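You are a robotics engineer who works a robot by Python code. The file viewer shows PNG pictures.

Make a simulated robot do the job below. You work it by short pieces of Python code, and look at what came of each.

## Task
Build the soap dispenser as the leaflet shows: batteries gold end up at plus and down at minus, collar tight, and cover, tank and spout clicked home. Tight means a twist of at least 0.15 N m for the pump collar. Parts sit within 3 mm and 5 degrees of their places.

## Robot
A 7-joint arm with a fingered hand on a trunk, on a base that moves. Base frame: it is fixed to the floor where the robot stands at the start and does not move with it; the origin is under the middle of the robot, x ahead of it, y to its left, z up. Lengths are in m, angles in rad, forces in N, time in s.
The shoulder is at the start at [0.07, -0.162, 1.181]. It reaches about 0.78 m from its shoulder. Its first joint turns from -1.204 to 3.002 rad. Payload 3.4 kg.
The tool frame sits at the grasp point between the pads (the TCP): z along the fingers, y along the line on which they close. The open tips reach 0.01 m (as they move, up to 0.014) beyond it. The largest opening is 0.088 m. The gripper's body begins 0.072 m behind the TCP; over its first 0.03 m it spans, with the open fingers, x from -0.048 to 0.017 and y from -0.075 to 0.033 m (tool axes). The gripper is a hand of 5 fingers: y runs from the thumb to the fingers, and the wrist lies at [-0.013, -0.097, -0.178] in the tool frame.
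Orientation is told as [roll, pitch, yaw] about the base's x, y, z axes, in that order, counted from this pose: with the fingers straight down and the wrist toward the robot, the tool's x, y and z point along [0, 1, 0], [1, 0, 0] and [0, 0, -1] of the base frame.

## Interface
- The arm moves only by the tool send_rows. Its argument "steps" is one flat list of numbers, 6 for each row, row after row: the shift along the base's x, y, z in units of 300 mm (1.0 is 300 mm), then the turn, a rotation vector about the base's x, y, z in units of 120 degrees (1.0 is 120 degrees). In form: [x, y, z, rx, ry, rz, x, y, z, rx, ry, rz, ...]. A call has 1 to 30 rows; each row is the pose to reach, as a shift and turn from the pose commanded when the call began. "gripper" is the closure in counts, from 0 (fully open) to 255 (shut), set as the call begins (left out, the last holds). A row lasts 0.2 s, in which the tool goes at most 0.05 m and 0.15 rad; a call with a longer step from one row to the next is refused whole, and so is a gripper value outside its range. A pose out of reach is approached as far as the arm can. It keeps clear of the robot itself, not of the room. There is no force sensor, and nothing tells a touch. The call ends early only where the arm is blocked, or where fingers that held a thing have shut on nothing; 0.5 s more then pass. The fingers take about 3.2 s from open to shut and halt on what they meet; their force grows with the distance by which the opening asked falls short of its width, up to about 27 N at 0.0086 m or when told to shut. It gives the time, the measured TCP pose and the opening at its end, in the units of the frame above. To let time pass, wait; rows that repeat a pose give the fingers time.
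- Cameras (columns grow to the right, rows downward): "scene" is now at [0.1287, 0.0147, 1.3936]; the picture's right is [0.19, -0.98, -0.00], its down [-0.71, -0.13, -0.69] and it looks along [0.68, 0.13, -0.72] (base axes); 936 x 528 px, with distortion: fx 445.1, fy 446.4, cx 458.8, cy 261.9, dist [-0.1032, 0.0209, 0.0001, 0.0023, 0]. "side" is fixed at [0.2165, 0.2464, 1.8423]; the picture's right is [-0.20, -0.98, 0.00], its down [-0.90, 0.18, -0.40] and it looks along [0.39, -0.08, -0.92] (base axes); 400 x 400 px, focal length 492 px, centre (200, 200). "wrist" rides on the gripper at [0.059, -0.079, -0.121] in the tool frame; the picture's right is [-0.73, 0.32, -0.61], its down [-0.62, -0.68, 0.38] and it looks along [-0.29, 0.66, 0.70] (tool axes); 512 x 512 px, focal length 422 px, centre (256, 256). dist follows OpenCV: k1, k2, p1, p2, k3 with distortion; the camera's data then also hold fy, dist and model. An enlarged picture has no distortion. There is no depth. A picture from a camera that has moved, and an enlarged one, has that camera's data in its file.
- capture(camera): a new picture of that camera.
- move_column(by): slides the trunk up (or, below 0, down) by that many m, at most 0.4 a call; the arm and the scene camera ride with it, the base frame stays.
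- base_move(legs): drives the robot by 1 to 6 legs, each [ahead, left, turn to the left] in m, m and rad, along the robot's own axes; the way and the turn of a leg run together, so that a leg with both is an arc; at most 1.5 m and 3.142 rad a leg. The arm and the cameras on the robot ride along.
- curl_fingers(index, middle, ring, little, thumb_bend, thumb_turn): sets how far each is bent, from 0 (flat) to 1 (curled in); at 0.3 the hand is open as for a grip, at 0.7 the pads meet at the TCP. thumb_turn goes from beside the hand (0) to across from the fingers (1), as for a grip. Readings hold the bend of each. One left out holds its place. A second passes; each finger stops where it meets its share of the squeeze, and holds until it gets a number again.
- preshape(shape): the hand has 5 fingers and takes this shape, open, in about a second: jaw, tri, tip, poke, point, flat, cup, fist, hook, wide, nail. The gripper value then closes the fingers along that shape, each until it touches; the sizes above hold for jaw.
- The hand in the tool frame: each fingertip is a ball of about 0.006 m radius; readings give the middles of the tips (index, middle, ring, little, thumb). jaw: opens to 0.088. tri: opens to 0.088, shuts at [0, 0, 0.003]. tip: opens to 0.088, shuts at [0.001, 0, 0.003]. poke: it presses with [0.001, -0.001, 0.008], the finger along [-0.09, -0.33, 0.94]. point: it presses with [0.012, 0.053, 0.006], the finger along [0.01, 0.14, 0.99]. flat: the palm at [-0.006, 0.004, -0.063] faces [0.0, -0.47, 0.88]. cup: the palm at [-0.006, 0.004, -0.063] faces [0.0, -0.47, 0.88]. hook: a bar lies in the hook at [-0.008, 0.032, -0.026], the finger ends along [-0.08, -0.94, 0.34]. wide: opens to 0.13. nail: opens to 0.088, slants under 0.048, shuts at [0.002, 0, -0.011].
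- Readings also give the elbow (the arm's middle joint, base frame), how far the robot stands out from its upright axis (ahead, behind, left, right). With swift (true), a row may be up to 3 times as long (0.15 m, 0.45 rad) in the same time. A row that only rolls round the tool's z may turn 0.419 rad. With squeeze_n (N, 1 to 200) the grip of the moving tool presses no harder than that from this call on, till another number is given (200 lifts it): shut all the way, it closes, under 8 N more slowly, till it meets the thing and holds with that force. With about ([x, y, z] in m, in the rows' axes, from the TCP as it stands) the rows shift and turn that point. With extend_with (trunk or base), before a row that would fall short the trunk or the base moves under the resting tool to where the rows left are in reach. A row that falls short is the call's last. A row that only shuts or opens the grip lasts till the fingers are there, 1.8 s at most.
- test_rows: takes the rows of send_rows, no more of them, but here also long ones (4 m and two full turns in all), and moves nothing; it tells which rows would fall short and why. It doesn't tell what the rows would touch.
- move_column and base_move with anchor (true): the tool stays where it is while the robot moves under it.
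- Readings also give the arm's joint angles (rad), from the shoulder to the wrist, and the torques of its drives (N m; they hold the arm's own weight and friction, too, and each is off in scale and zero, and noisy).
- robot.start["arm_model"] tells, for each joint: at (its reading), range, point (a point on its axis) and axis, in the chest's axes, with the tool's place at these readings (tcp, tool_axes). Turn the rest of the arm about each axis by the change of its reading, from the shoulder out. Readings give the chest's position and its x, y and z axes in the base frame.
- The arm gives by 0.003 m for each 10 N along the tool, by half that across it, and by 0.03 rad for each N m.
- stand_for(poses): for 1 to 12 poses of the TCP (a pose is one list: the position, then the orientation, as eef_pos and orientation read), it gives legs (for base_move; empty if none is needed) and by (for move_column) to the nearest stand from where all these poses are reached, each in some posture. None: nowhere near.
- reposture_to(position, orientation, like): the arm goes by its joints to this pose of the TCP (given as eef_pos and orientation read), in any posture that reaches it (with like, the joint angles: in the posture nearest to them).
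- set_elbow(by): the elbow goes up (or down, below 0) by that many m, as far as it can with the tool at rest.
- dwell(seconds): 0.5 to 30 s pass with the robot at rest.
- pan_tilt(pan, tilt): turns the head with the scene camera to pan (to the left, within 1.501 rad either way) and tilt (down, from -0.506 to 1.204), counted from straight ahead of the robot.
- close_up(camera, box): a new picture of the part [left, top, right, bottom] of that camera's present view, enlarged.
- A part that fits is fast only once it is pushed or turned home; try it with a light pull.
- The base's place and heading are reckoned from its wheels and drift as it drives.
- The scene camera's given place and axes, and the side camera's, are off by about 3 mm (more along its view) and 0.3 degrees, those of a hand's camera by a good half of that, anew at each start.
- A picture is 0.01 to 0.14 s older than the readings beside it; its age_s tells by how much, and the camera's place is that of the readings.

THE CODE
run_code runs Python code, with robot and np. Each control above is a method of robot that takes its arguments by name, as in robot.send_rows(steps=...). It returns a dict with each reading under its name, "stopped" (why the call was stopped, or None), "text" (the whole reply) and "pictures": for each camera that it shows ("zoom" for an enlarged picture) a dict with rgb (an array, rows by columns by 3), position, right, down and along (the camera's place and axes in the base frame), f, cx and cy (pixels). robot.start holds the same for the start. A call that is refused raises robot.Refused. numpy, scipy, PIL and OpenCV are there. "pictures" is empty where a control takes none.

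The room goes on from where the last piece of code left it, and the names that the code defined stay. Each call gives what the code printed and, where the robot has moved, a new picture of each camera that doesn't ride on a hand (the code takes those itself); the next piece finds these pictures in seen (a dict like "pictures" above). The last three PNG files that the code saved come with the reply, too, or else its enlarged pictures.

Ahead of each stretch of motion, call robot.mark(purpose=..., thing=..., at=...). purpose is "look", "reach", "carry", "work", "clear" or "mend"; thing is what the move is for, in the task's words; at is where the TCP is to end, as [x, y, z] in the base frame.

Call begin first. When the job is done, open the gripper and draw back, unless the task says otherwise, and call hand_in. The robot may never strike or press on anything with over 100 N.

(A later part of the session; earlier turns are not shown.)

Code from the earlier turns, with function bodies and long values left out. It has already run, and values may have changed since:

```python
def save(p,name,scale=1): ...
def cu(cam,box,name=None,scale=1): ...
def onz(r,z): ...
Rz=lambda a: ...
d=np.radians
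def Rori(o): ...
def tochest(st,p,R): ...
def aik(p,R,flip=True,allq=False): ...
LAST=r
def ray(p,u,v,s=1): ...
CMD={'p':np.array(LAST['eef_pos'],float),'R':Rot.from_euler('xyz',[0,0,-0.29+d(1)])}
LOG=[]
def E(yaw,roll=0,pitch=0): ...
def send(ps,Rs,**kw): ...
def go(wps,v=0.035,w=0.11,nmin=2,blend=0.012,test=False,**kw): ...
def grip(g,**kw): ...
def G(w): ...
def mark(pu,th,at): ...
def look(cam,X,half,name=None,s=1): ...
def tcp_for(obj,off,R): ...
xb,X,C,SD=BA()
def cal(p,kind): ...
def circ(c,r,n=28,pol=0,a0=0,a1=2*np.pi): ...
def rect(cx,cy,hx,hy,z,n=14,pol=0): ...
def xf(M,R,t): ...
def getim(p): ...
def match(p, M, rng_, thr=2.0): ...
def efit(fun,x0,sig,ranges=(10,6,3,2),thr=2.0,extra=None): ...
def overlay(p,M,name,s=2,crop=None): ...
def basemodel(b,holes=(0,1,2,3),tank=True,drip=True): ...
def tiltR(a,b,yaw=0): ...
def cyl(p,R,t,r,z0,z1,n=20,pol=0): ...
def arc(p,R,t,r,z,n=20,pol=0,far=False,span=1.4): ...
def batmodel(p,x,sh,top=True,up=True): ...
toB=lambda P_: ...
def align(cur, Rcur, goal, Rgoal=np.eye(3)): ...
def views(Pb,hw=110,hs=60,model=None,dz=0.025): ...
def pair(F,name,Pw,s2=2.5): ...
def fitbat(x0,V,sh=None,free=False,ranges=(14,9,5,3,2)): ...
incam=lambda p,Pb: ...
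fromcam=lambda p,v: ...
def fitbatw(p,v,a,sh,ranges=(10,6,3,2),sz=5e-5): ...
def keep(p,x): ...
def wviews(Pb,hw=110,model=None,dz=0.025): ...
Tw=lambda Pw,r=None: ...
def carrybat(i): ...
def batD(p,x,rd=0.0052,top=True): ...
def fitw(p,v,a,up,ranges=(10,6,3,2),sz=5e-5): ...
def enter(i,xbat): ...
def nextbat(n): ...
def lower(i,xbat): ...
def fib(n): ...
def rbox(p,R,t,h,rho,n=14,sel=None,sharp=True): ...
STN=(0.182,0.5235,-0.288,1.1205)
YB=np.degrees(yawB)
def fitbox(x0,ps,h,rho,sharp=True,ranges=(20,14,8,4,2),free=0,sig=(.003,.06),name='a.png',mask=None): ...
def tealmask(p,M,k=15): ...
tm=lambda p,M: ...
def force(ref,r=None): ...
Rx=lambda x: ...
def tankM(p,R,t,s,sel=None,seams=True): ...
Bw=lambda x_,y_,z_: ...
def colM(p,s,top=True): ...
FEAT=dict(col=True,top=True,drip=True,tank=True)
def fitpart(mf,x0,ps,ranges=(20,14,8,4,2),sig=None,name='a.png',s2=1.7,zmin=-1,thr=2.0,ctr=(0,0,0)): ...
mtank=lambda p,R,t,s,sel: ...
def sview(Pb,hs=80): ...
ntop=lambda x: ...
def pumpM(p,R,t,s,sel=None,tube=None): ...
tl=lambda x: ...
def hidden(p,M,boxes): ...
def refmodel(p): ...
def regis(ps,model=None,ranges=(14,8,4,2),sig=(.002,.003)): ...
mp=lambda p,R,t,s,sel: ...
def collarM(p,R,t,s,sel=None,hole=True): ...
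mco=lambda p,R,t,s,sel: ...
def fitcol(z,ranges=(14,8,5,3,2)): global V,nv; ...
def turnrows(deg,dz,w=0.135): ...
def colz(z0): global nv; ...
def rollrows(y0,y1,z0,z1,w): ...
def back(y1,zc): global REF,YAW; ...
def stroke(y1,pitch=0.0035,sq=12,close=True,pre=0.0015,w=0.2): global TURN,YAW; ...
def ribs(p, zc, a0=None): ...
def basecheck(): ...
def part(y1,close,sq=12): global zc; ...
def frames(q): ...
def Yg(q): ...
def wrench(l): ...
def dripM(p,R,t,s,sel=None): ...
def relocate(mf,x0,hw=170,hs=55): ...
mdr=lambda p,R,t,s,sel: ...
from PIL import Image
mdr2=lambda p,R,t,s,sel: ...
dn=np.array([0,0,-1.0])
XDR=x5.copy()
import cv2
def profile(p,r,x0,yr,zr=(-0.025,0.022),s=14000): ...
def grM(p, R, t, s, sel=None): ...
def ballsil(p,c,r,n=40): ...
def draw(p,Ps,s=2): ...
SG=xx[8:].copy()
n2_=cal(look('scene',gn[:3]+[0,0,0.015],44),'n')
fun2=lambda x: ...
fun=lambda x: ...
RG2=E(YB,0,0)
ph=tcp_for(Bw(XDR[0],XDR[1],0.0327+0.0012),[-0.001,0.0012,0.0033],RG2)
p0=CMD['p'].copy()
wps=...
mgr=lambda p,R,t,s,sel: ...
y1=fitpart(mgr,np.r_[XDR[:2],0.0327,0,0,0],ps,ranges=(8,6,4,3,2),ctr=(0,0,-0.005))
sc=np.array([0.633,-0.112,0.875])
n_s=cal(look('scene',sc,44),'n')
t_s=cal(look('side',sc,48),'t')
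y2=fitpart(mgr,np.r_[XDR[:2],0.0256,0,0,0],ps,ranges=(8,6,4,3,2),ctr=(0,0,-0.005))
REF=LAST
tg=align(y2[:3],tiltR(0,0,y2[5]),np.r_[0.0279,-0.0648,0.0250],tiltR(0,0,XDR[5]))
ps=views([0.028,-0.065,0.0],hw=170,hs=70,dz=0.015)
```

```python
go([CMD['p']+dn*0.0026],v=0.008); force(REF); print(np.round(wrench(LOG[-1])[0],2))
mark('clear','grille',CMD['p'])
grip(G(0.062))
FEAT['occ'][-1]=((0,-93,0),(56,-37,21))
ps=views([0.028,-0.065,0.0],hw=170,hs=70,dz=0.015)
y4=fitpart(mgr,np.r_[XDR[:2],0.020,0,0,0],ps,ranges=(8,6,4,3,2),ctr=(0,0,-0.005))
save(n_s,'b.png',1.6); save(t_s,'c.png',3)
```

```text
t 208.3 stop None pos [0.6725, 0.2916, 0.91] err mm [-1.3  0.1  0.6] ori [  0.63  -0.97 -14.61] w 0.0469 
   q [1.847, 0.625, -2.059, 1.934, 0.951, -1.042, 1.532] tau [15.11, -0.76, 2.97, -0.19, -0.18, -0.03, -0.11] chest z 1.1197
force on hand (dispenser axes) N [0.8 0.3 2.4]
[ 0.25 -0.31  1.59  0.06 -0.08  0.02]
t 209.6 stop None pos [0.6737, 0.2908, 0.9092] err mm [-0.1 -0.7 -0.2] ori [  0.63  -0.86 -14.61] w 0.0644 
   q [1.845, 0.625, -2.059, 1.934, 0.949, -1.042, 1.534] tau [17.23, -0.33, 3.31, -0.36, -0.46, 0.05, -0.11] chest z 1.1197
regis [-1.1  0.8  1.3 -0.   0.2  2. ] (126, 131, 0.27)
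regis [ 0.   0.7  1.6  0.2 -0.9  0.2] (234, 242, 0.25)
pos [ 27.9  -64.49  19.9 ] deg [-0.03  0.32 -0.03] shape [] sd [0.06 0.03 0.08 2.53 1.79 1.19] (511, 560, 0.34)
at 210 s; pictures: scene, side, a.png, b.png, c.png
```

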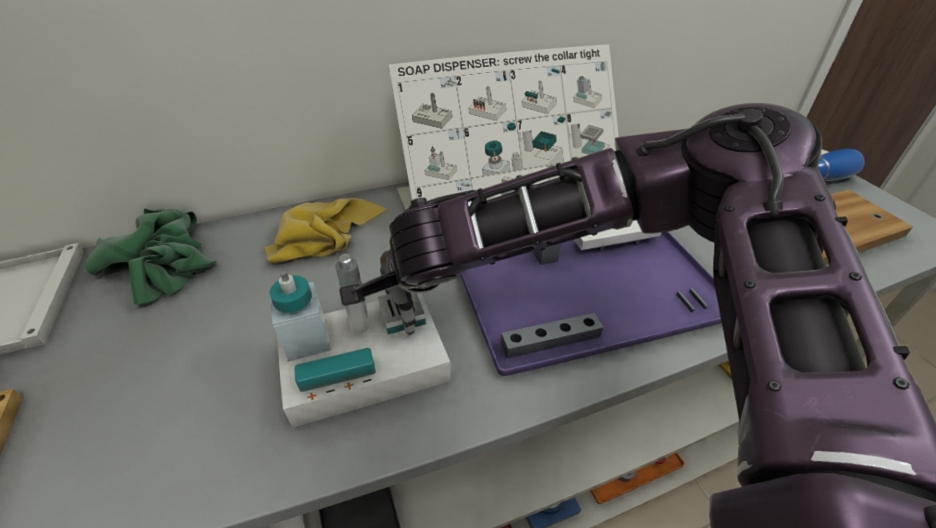

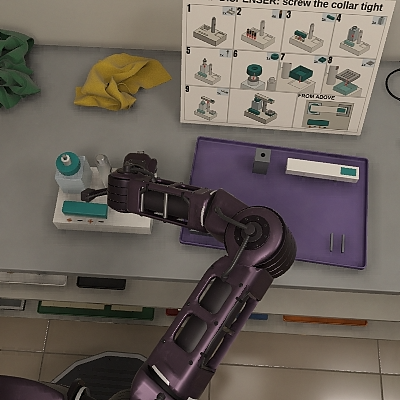

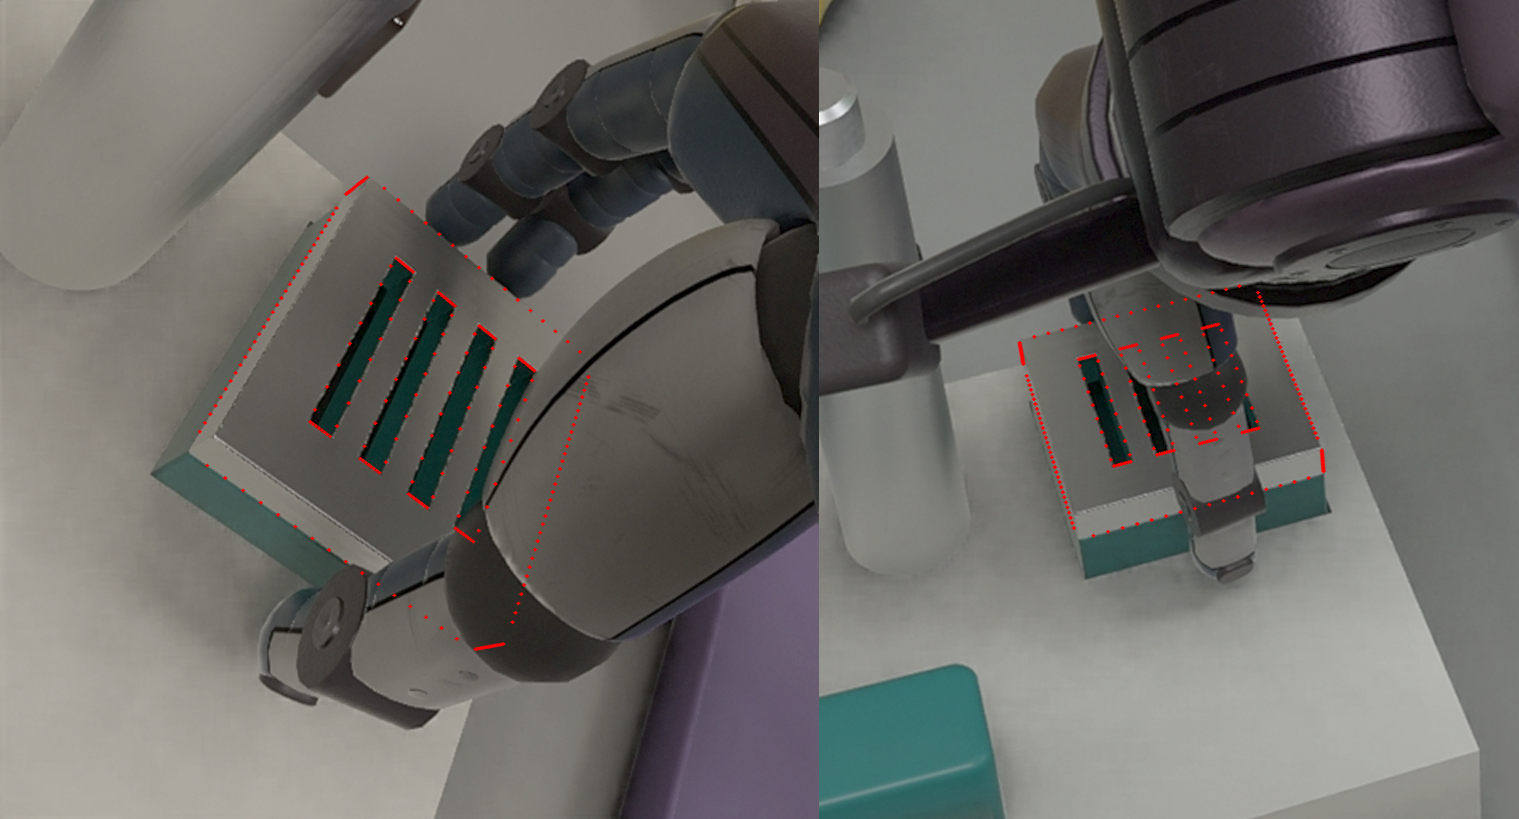

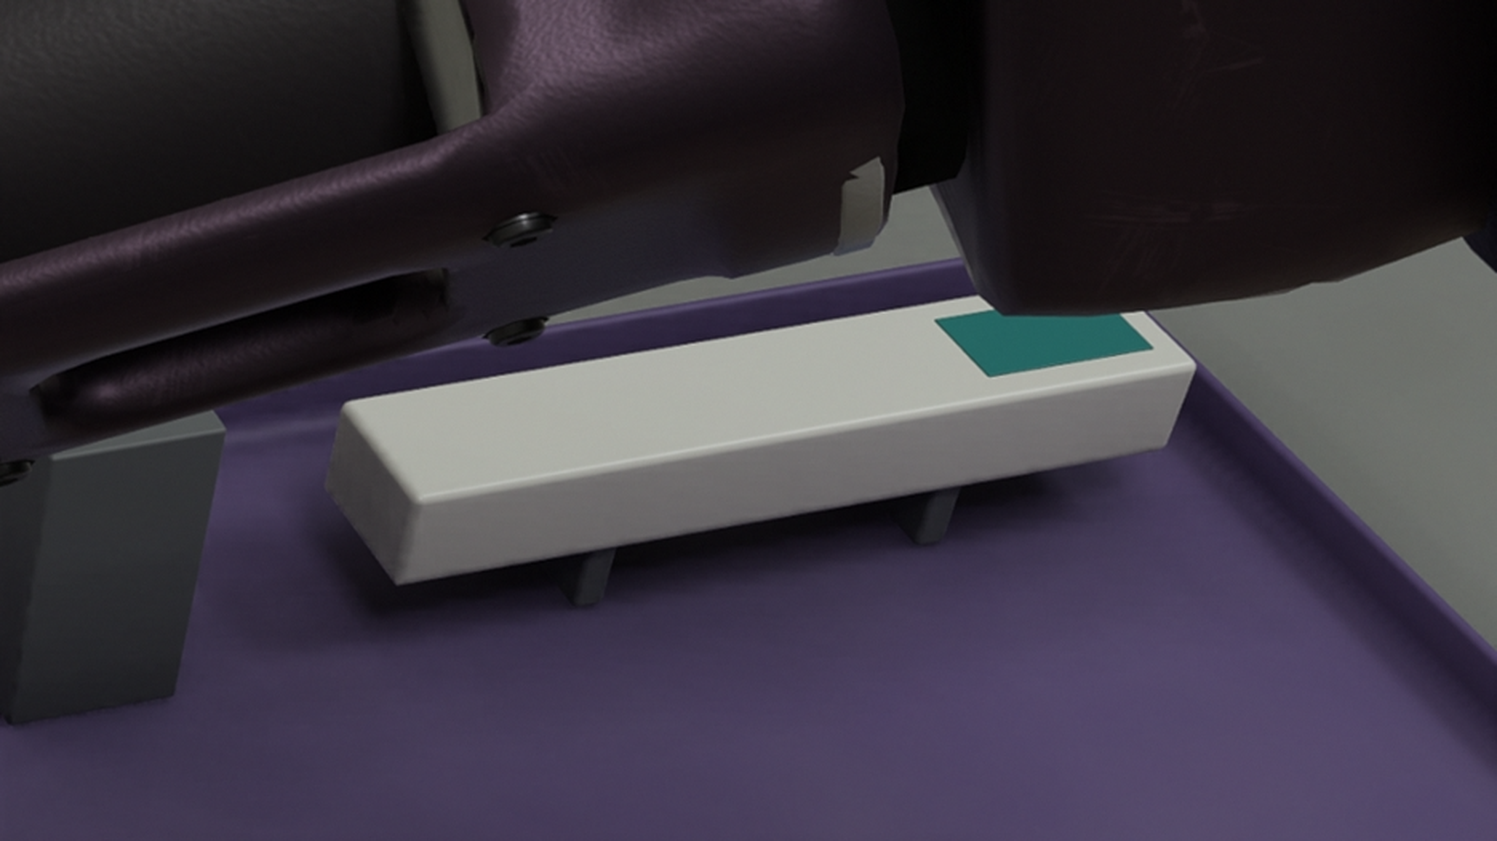

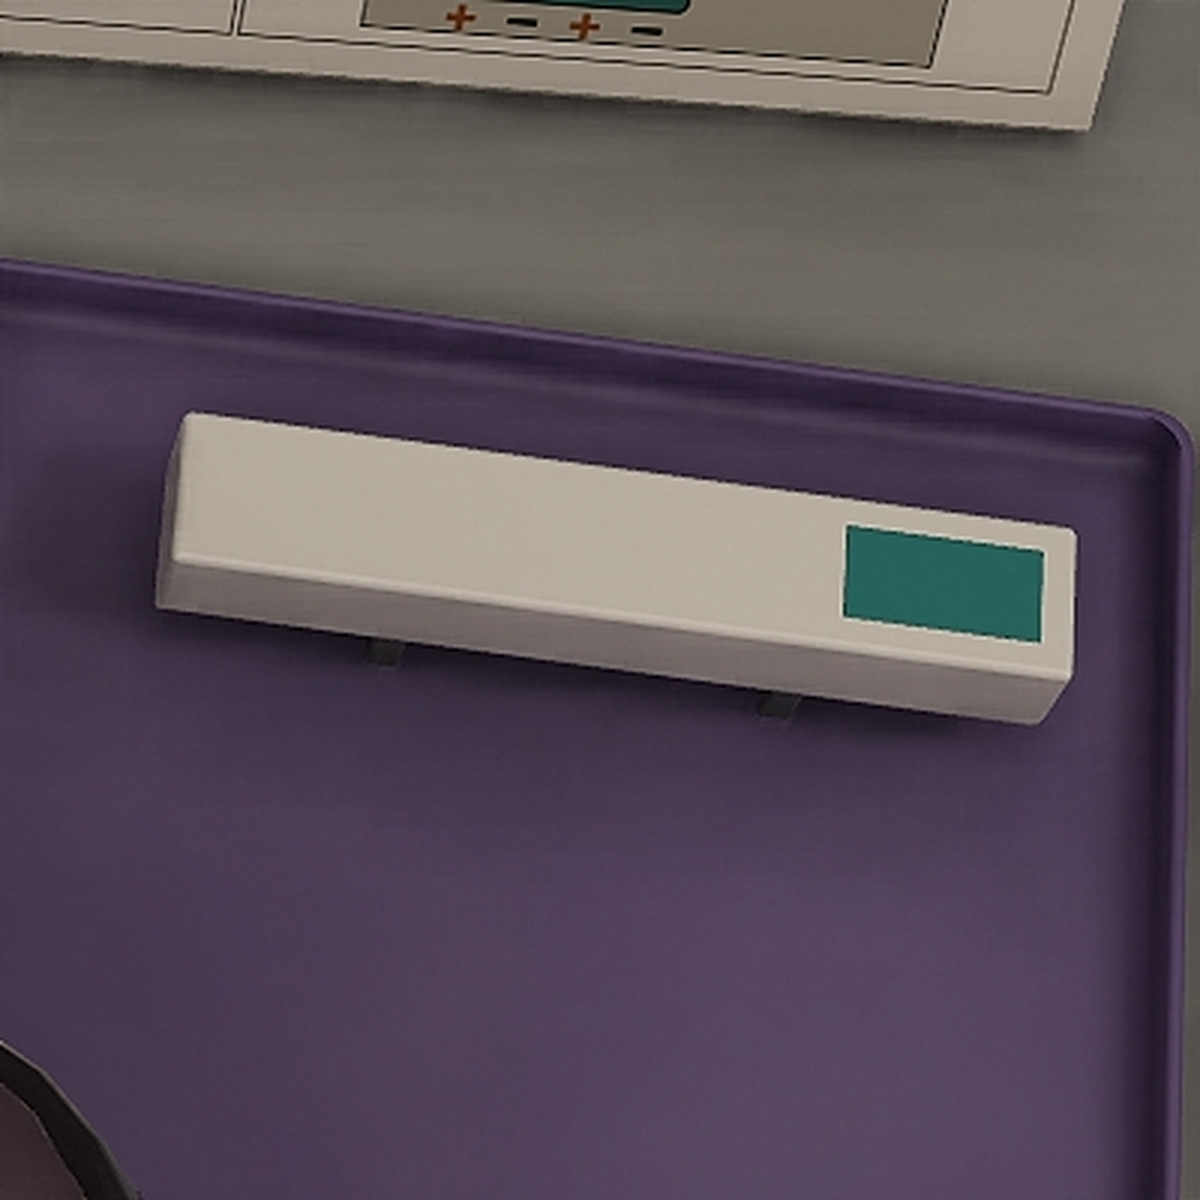

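```python
XGR=y4.copy()
def spM(p,R,t,s,sel=None):
    # origin: centre of underside; long axis y, pad at -y
    hx,hy,H,py,px,pl,pz=s
    M,S=rbox(p,R,t,np.array([hx,hy,H/2]),RSP,16,sel=sel,sharp=False)
    return np.vstack([M,xf(rect(0,py,px,pl,H+pz,10),R,t)]),S
RSP=0.0015
Pt=np.array([onz(ray(t_s,*c,3),0.8855) for c in [(185,411),(1077,529),(1074,673),(174,558)]]); print(Pt.mean(0),[np.linalg.norm(Pt[i]-Pt[i-1]) for i in range(4)])
v=Pt[0]+Pt[3]-Pt[1]-Pt[2]; yaw=np.arctan2(v[1],v[0])-np.pi/2; print(np.degrees(yaw))
SS=np.array([0.014,0.077,0.022,-0.054,0.009,0.017,0.0002]); s0=np.r_[Pt.mean(0)-[0,0,0.022],yaw]
pp=(n_s,t_s,C['s_right'],n2_); sel=[spM(p,Rz(s0[3]),s0[:3],SS)[1] for p in pp]
fun=lambda x:[(p,spM(p,Rz(x[3]),x[:3]+x[11+3*i:14+3*i],x[4:11],sel[i])[0]) for i,p in enumerate(pp)]
xs,sd,st_=efit(fun,np.r_[s0,SS,np.zeros(12)],[.002,.002,.002,.03]+[.002]*6+[.0003]+[.0005]*12,ranges=(8,6,4,3,2,2)); print(np.round(xs*1e3,2),np.round(sd[4:11]*1e3,2),np.degrees(xs[3]),st_)
overlay(*fun(xs)[0],'a.png',1.6); overlay(*fun(xs)[2],'b.png',1.6)
L=[cu('side',[298,82,358,142]) for i in range(6)]; Lm=np.mean([np.asarray(l['rgb']).astype(float) for l in L],0)
Image.fromarray(Lm.astype(np.uint8)).resize((1600,1600),Image.BICUBIC).save('c.png')
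```

```text
[ 0.6333 -0.1126  0.8855] [np.float64(0.02925304165982311), np.float64(0.15588512064374874), np.float64(0.028215222053055454), np.float64(0.1555977986110007)]
-20.068895705679495
[ 633.5  -112.47  865.12 -353.42   14.93   78.06   20.48  -55.02    9.04   17.01    0.16    0.11   -0.01    0.07   -0.06   -0.11   -0.1    -0.13    0.1
    0.09    0.09    0.02    0.04] [0.04 0.07 0.08 0.07 0.05 0.05 0.07] -20.249666394028253 (555, 576, 0.17)
at 210 s; pictures: a.png, b.png, c.png
```

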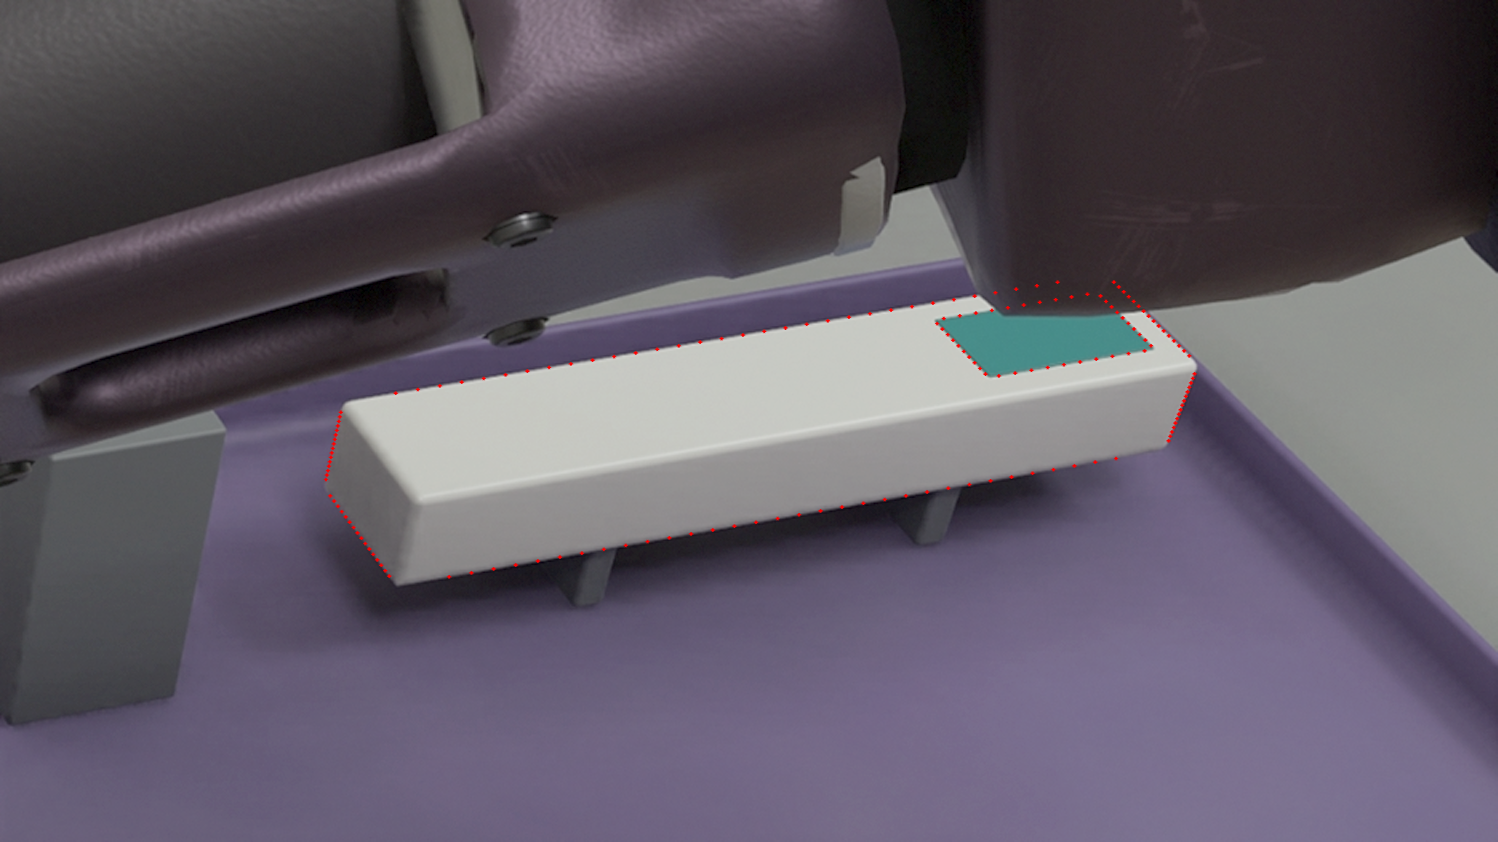

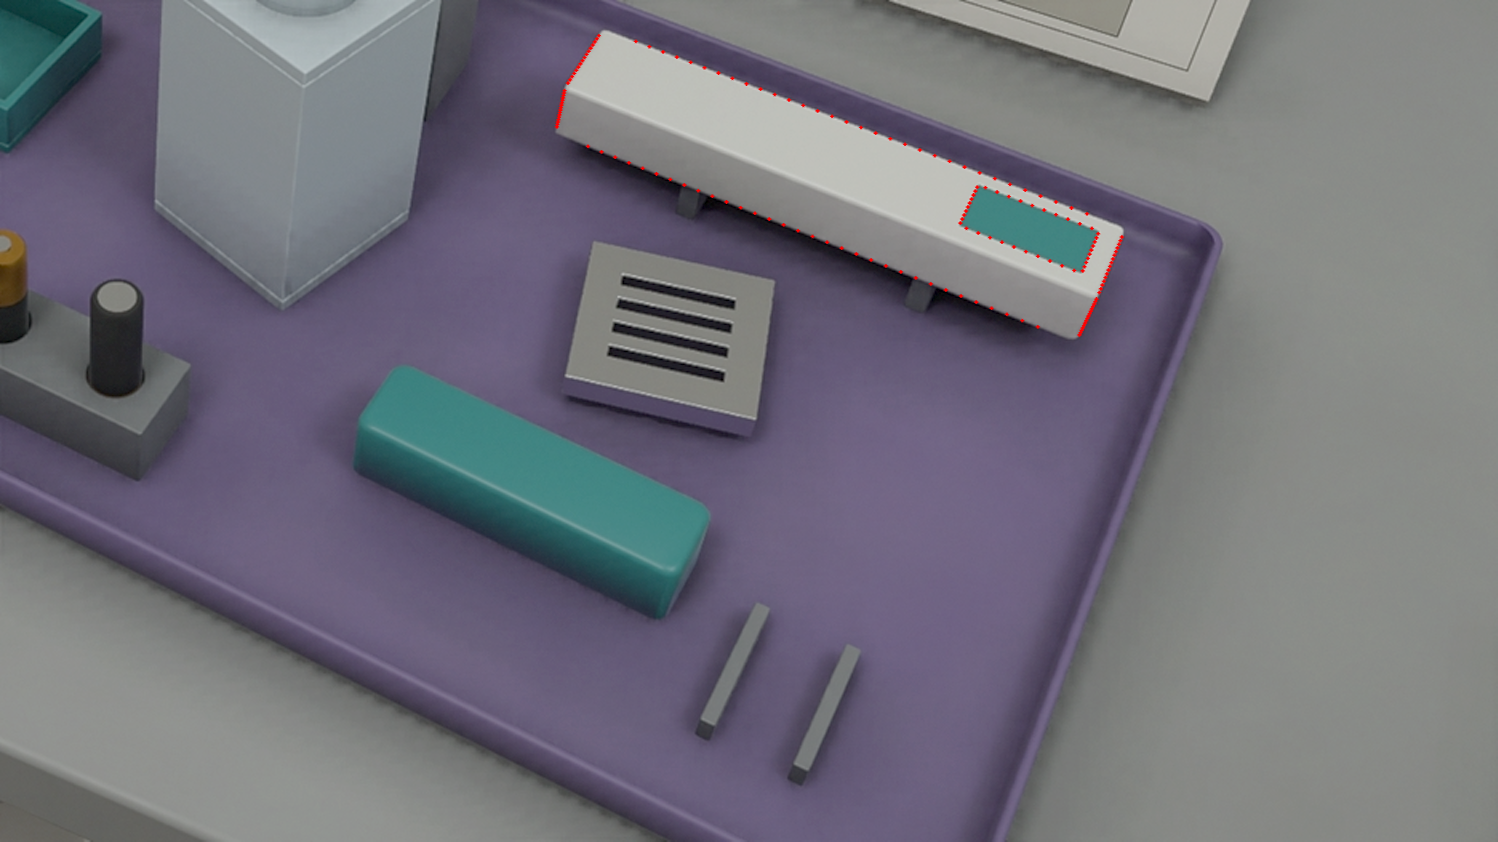

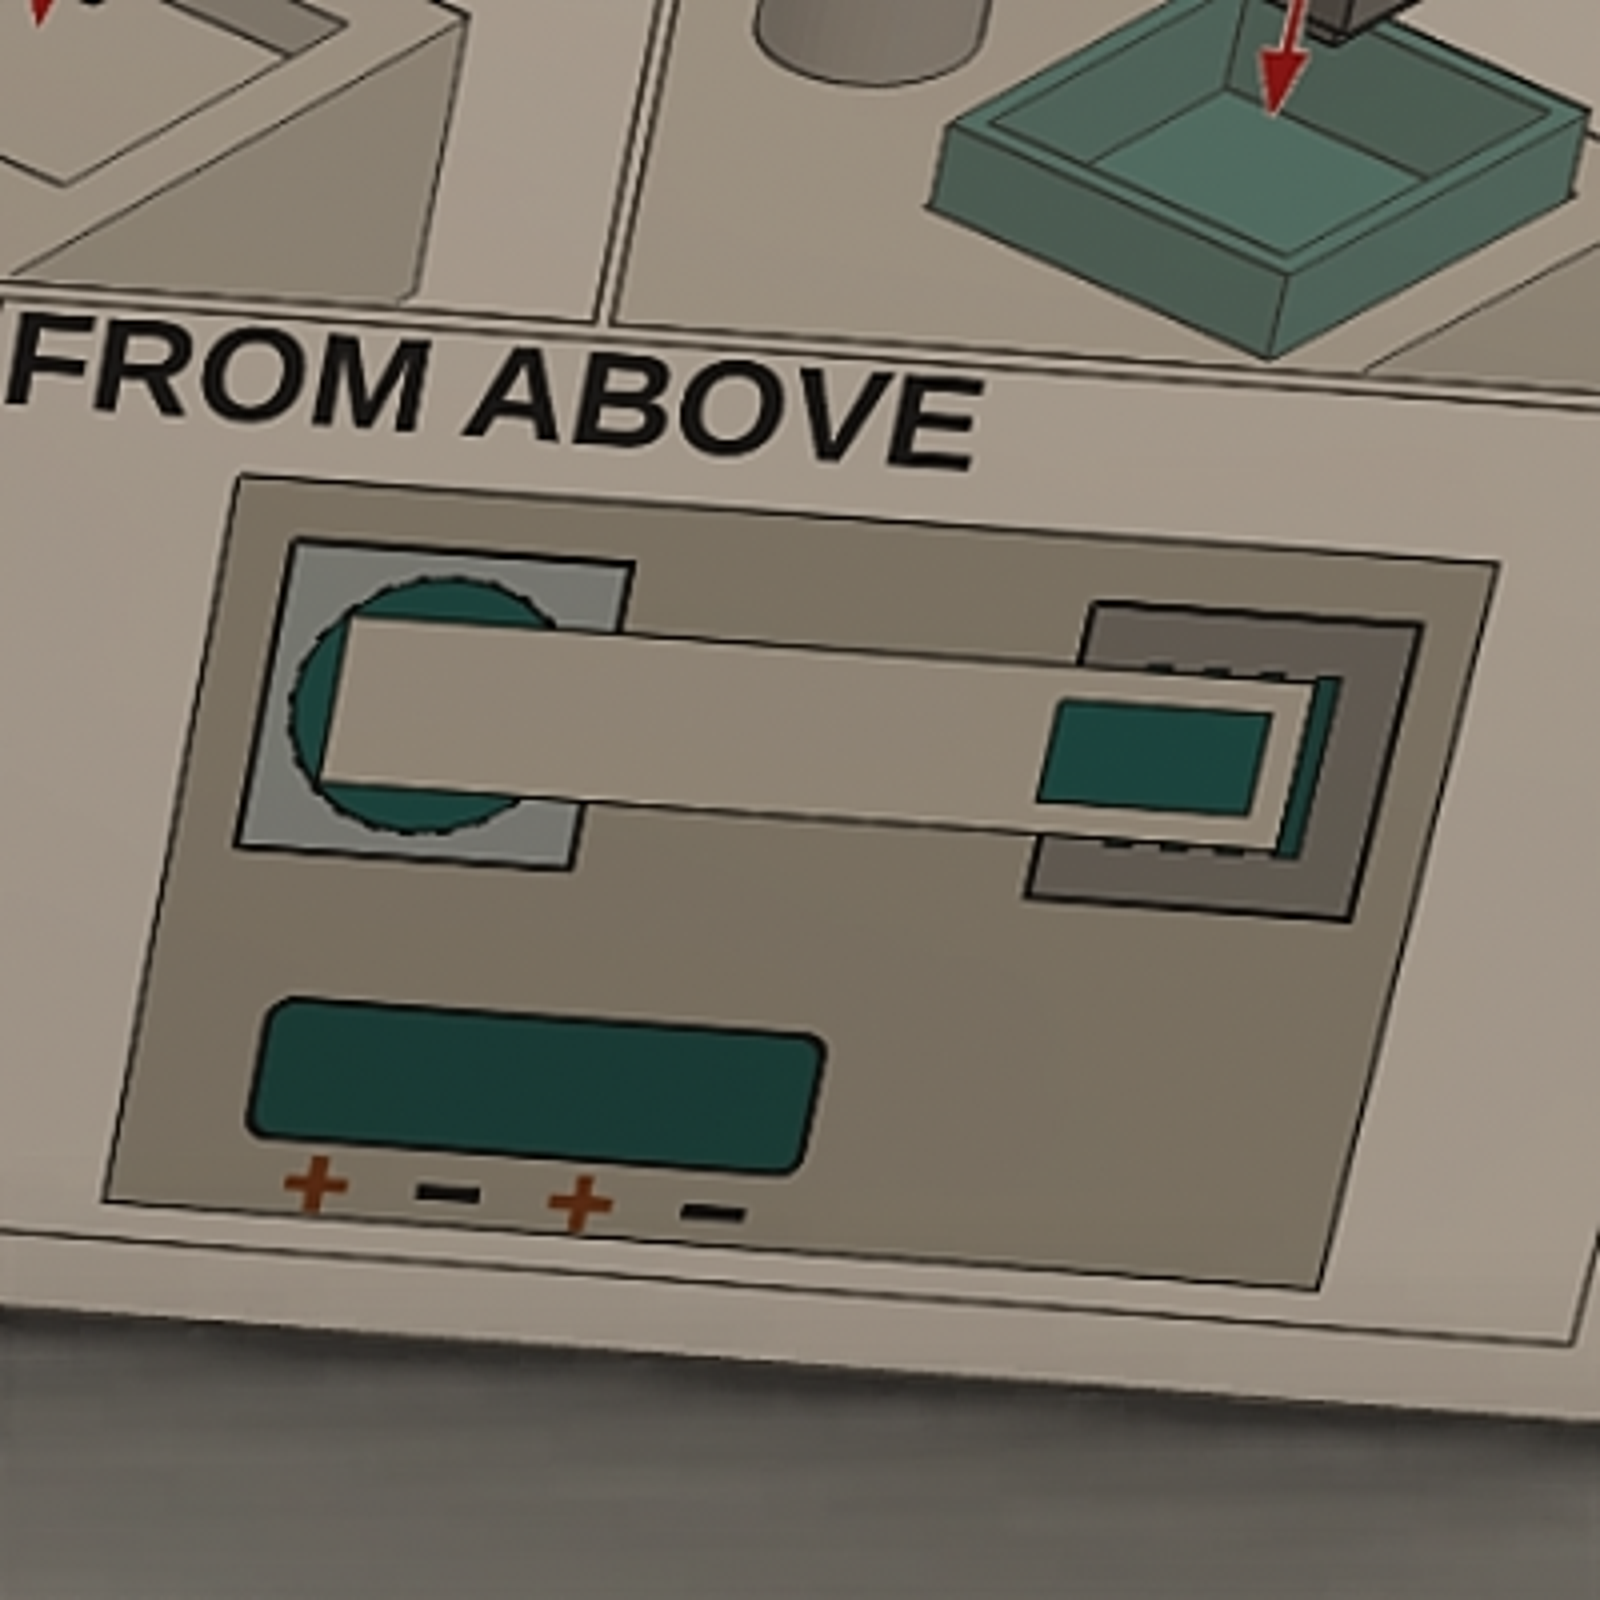

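```python
SS=xs[4:11].copy(); sp0=xs[:4].copy()
src=np.array([(240,475),(1499,564),(1318,1292),(103,1201)],np.float32); dst=np.array([(66,101),(66,-101),(-66,-101),(-66,101)],np.float32)
H=cv2.getPerspectiveTransform(src,dst)
def hm(pts): return cv2.perspectiveTransform(np.array([pts],np.float32),H)[0]
for n,pts in dict(tank=[(294,539),(634,563),(571,871),(235,847)],grille=[(1094,602),(1423,625),(1350,921),(1025,897)],spout=[(353,615),(1316,684),(1276,851),(320,781)],pad=[(1062,700),(1273,714),(1248,815),(1038,801)]).items():
    q=hm(pts); print(n,np.round(q,1).tolist(),np.round(q.mean(0),2))
cu('side',[178,72,244,138],'a.png',3.2); cu('side',[238,76,304,142],'b.png',3.2)
```

```text
tank [[55.5, 90.4000015258789], [55.599998474121094, 35.5], [0.4000000059604645, 35.29999923706055], [0.4000000059604645, 90.4000015258789]] [27.98 62.92]
grille [[54.5, -38.70000076293945], [54.5, -91.4000015258789], [1.600000023841858, -91.4000015258789], [1.7000000476837158, -38.599998474121094]] [ 28.09 -65.04]
spout [[43.0, 78.5999984741211], [43.0, -76.9000015258789], [13.100000381469727, -76.9000015258789], [13.300000190734863, 78.69999694824219]] [28.08  0.91]
pad [[37.0, -37.20000076293945], [37.20000076293945, -71.19999694824219], [19.100000381469727, -71.0999984741211], [18.899999618530273, -37.099998474121094]] [ 28.05 -54.16]
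at 210 s; pictures: a.png, b.png
```

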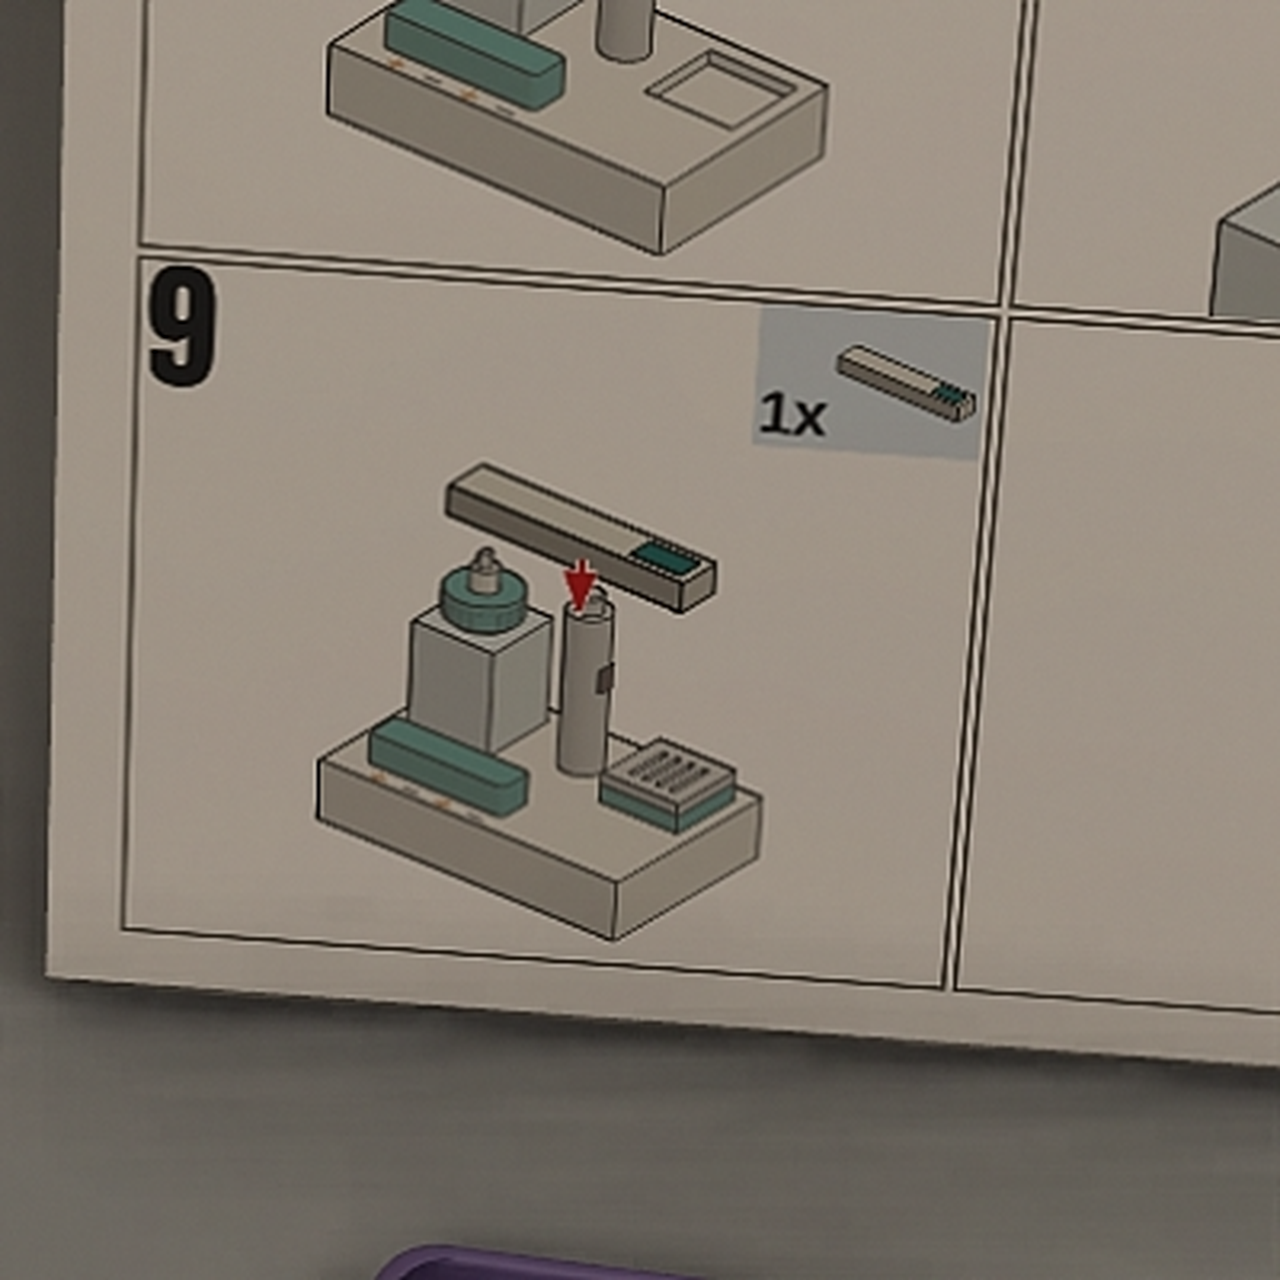

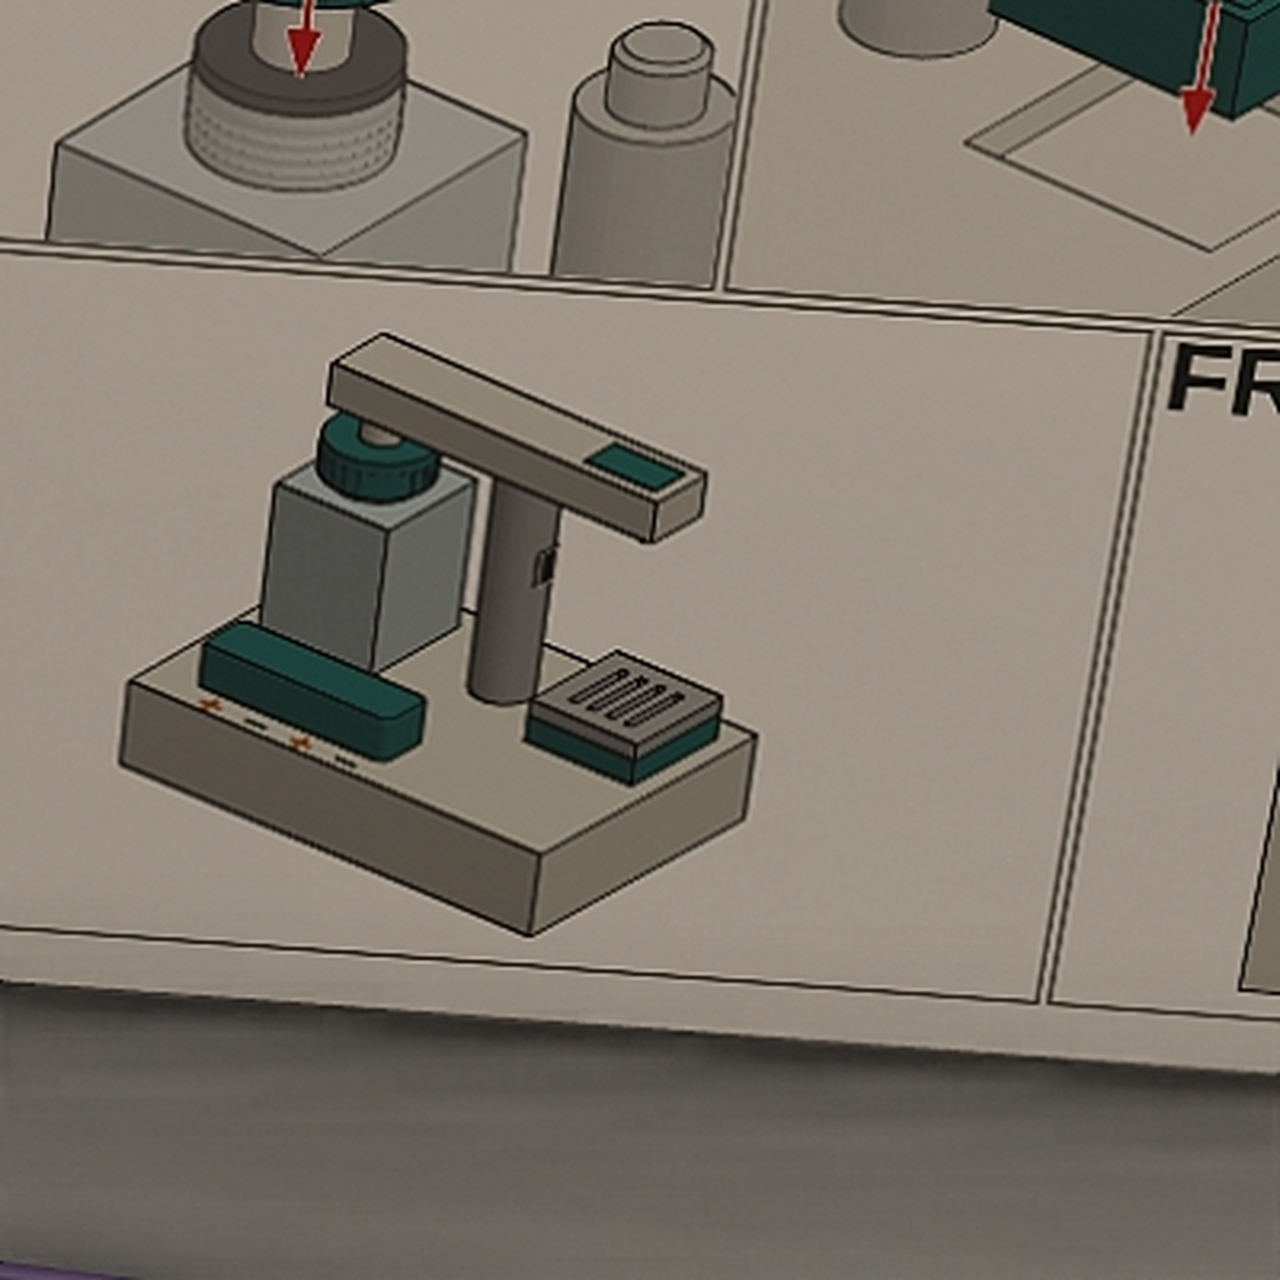

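```python
Rs_=Rz(sp0[3])
for z in(0.860,0.865,0.870):
    print(z,np.round(Rs_.T@(onz(ray(t_s,600,339,3),z)-sp0[:3])*1e3,1),np.round(Rs_.T@(onz(ray(n_s,760,297,1.6),z)-sp0[:3])*1e3,1))
RS_=E(np.degrees(sp0[3]),0,0)
gp=sp0[:3]+Rs_@np.array([0,-0.002,0.0165])
hv=gp+[0,0,0.028]; p0=CMD['p'].copy()
wps=[p0+[0,0,0.028],(np.r_[p0[:2]+0.1*(hv[:2]-p0[:2]),0.950],E(-15.5,0,0)),(np.r_[p0[:2]+0.94*(hv[:2]-p0[:2]),0.942],RS_),(hv,RS_)]
go(wps+[(gp,RS_)],v=0.04,test=True)
for z in (0.125,0.165): 
    o=aik(*tochest(STN,Bw(0.028,0,z),Rori([0,0,d(YB)]))); print(o[0],np.round(o[1],2))
```

```text
0.86 [54.7  1.4 -5.1] [ 54.  -35.4  -5.1]
0.865 [51.7  2.4 -0.1] [ 48.1 -30.6  -0.1]
0.87 [48.8  3.3  4.9] [ 42.2 -25.9   4.9]
14 every row is in reach
fingertips at the last pose, as now bent (base frame): [[0.669, -0.119, 0.878], [0.664, -0.133, 0.879], [0.62, -0.132, 0.931], [0.615, -0.141, 0.936], [0.596, -0.101, 0.879]]
0.38636308842271005 [ 2.16  0.38 -2.11  1.82  1.36 -1.03  1.48]
0.3922997365169487 [ 2.3   0.35 -2.17  1.77  1.53 -0.98  1.39]
at 210 s; pictures: scene, side
```

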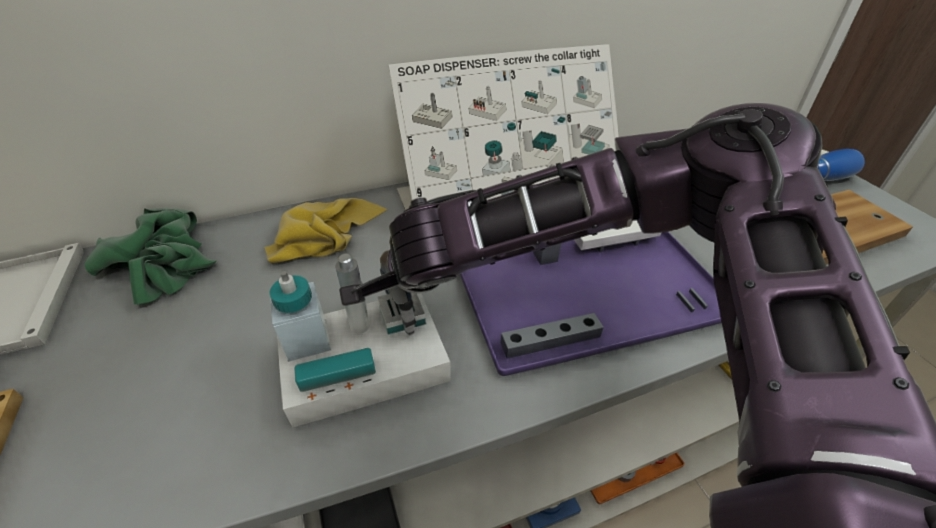

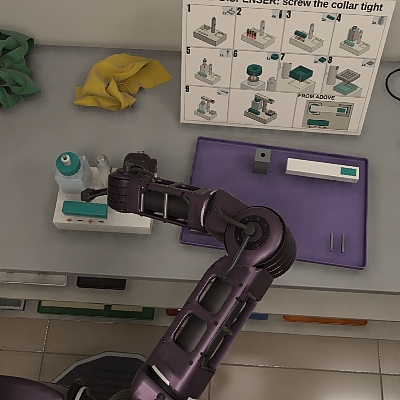

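```python
mark('reach','spout',gp)
go(wps,v=0.038)
wv=cal(robot.capture(camera='wrist')['pictures']['wrist'],'w'); nv=cal(look('scene',sc,48),'n')
M,selw=spM(wv,Rs_,sp0[:3],SS); overlay(wv,M,'a.png',2); M,seln=spM(nv,Rs_,sp0[:3],SS); overlay(nv,M,'b.png',1.5)
```

```text
t 213.3 stop None pos [0.6297, -0.1149, 0.9105] err mm [-3.1 -0.5  0.9] ori [  0.06  -0.11 -20.05] w 0.0644 
   q [1.641, 0.965, -1.913, 0.754, 1.957, -0.77, -0.25] tau [16.86, -0.81, 2.4, -0.8, 0.18, 0.47, -0.1] chest z 1.1218
at 213 s; pictures: scene, side, a.png, b.png
```

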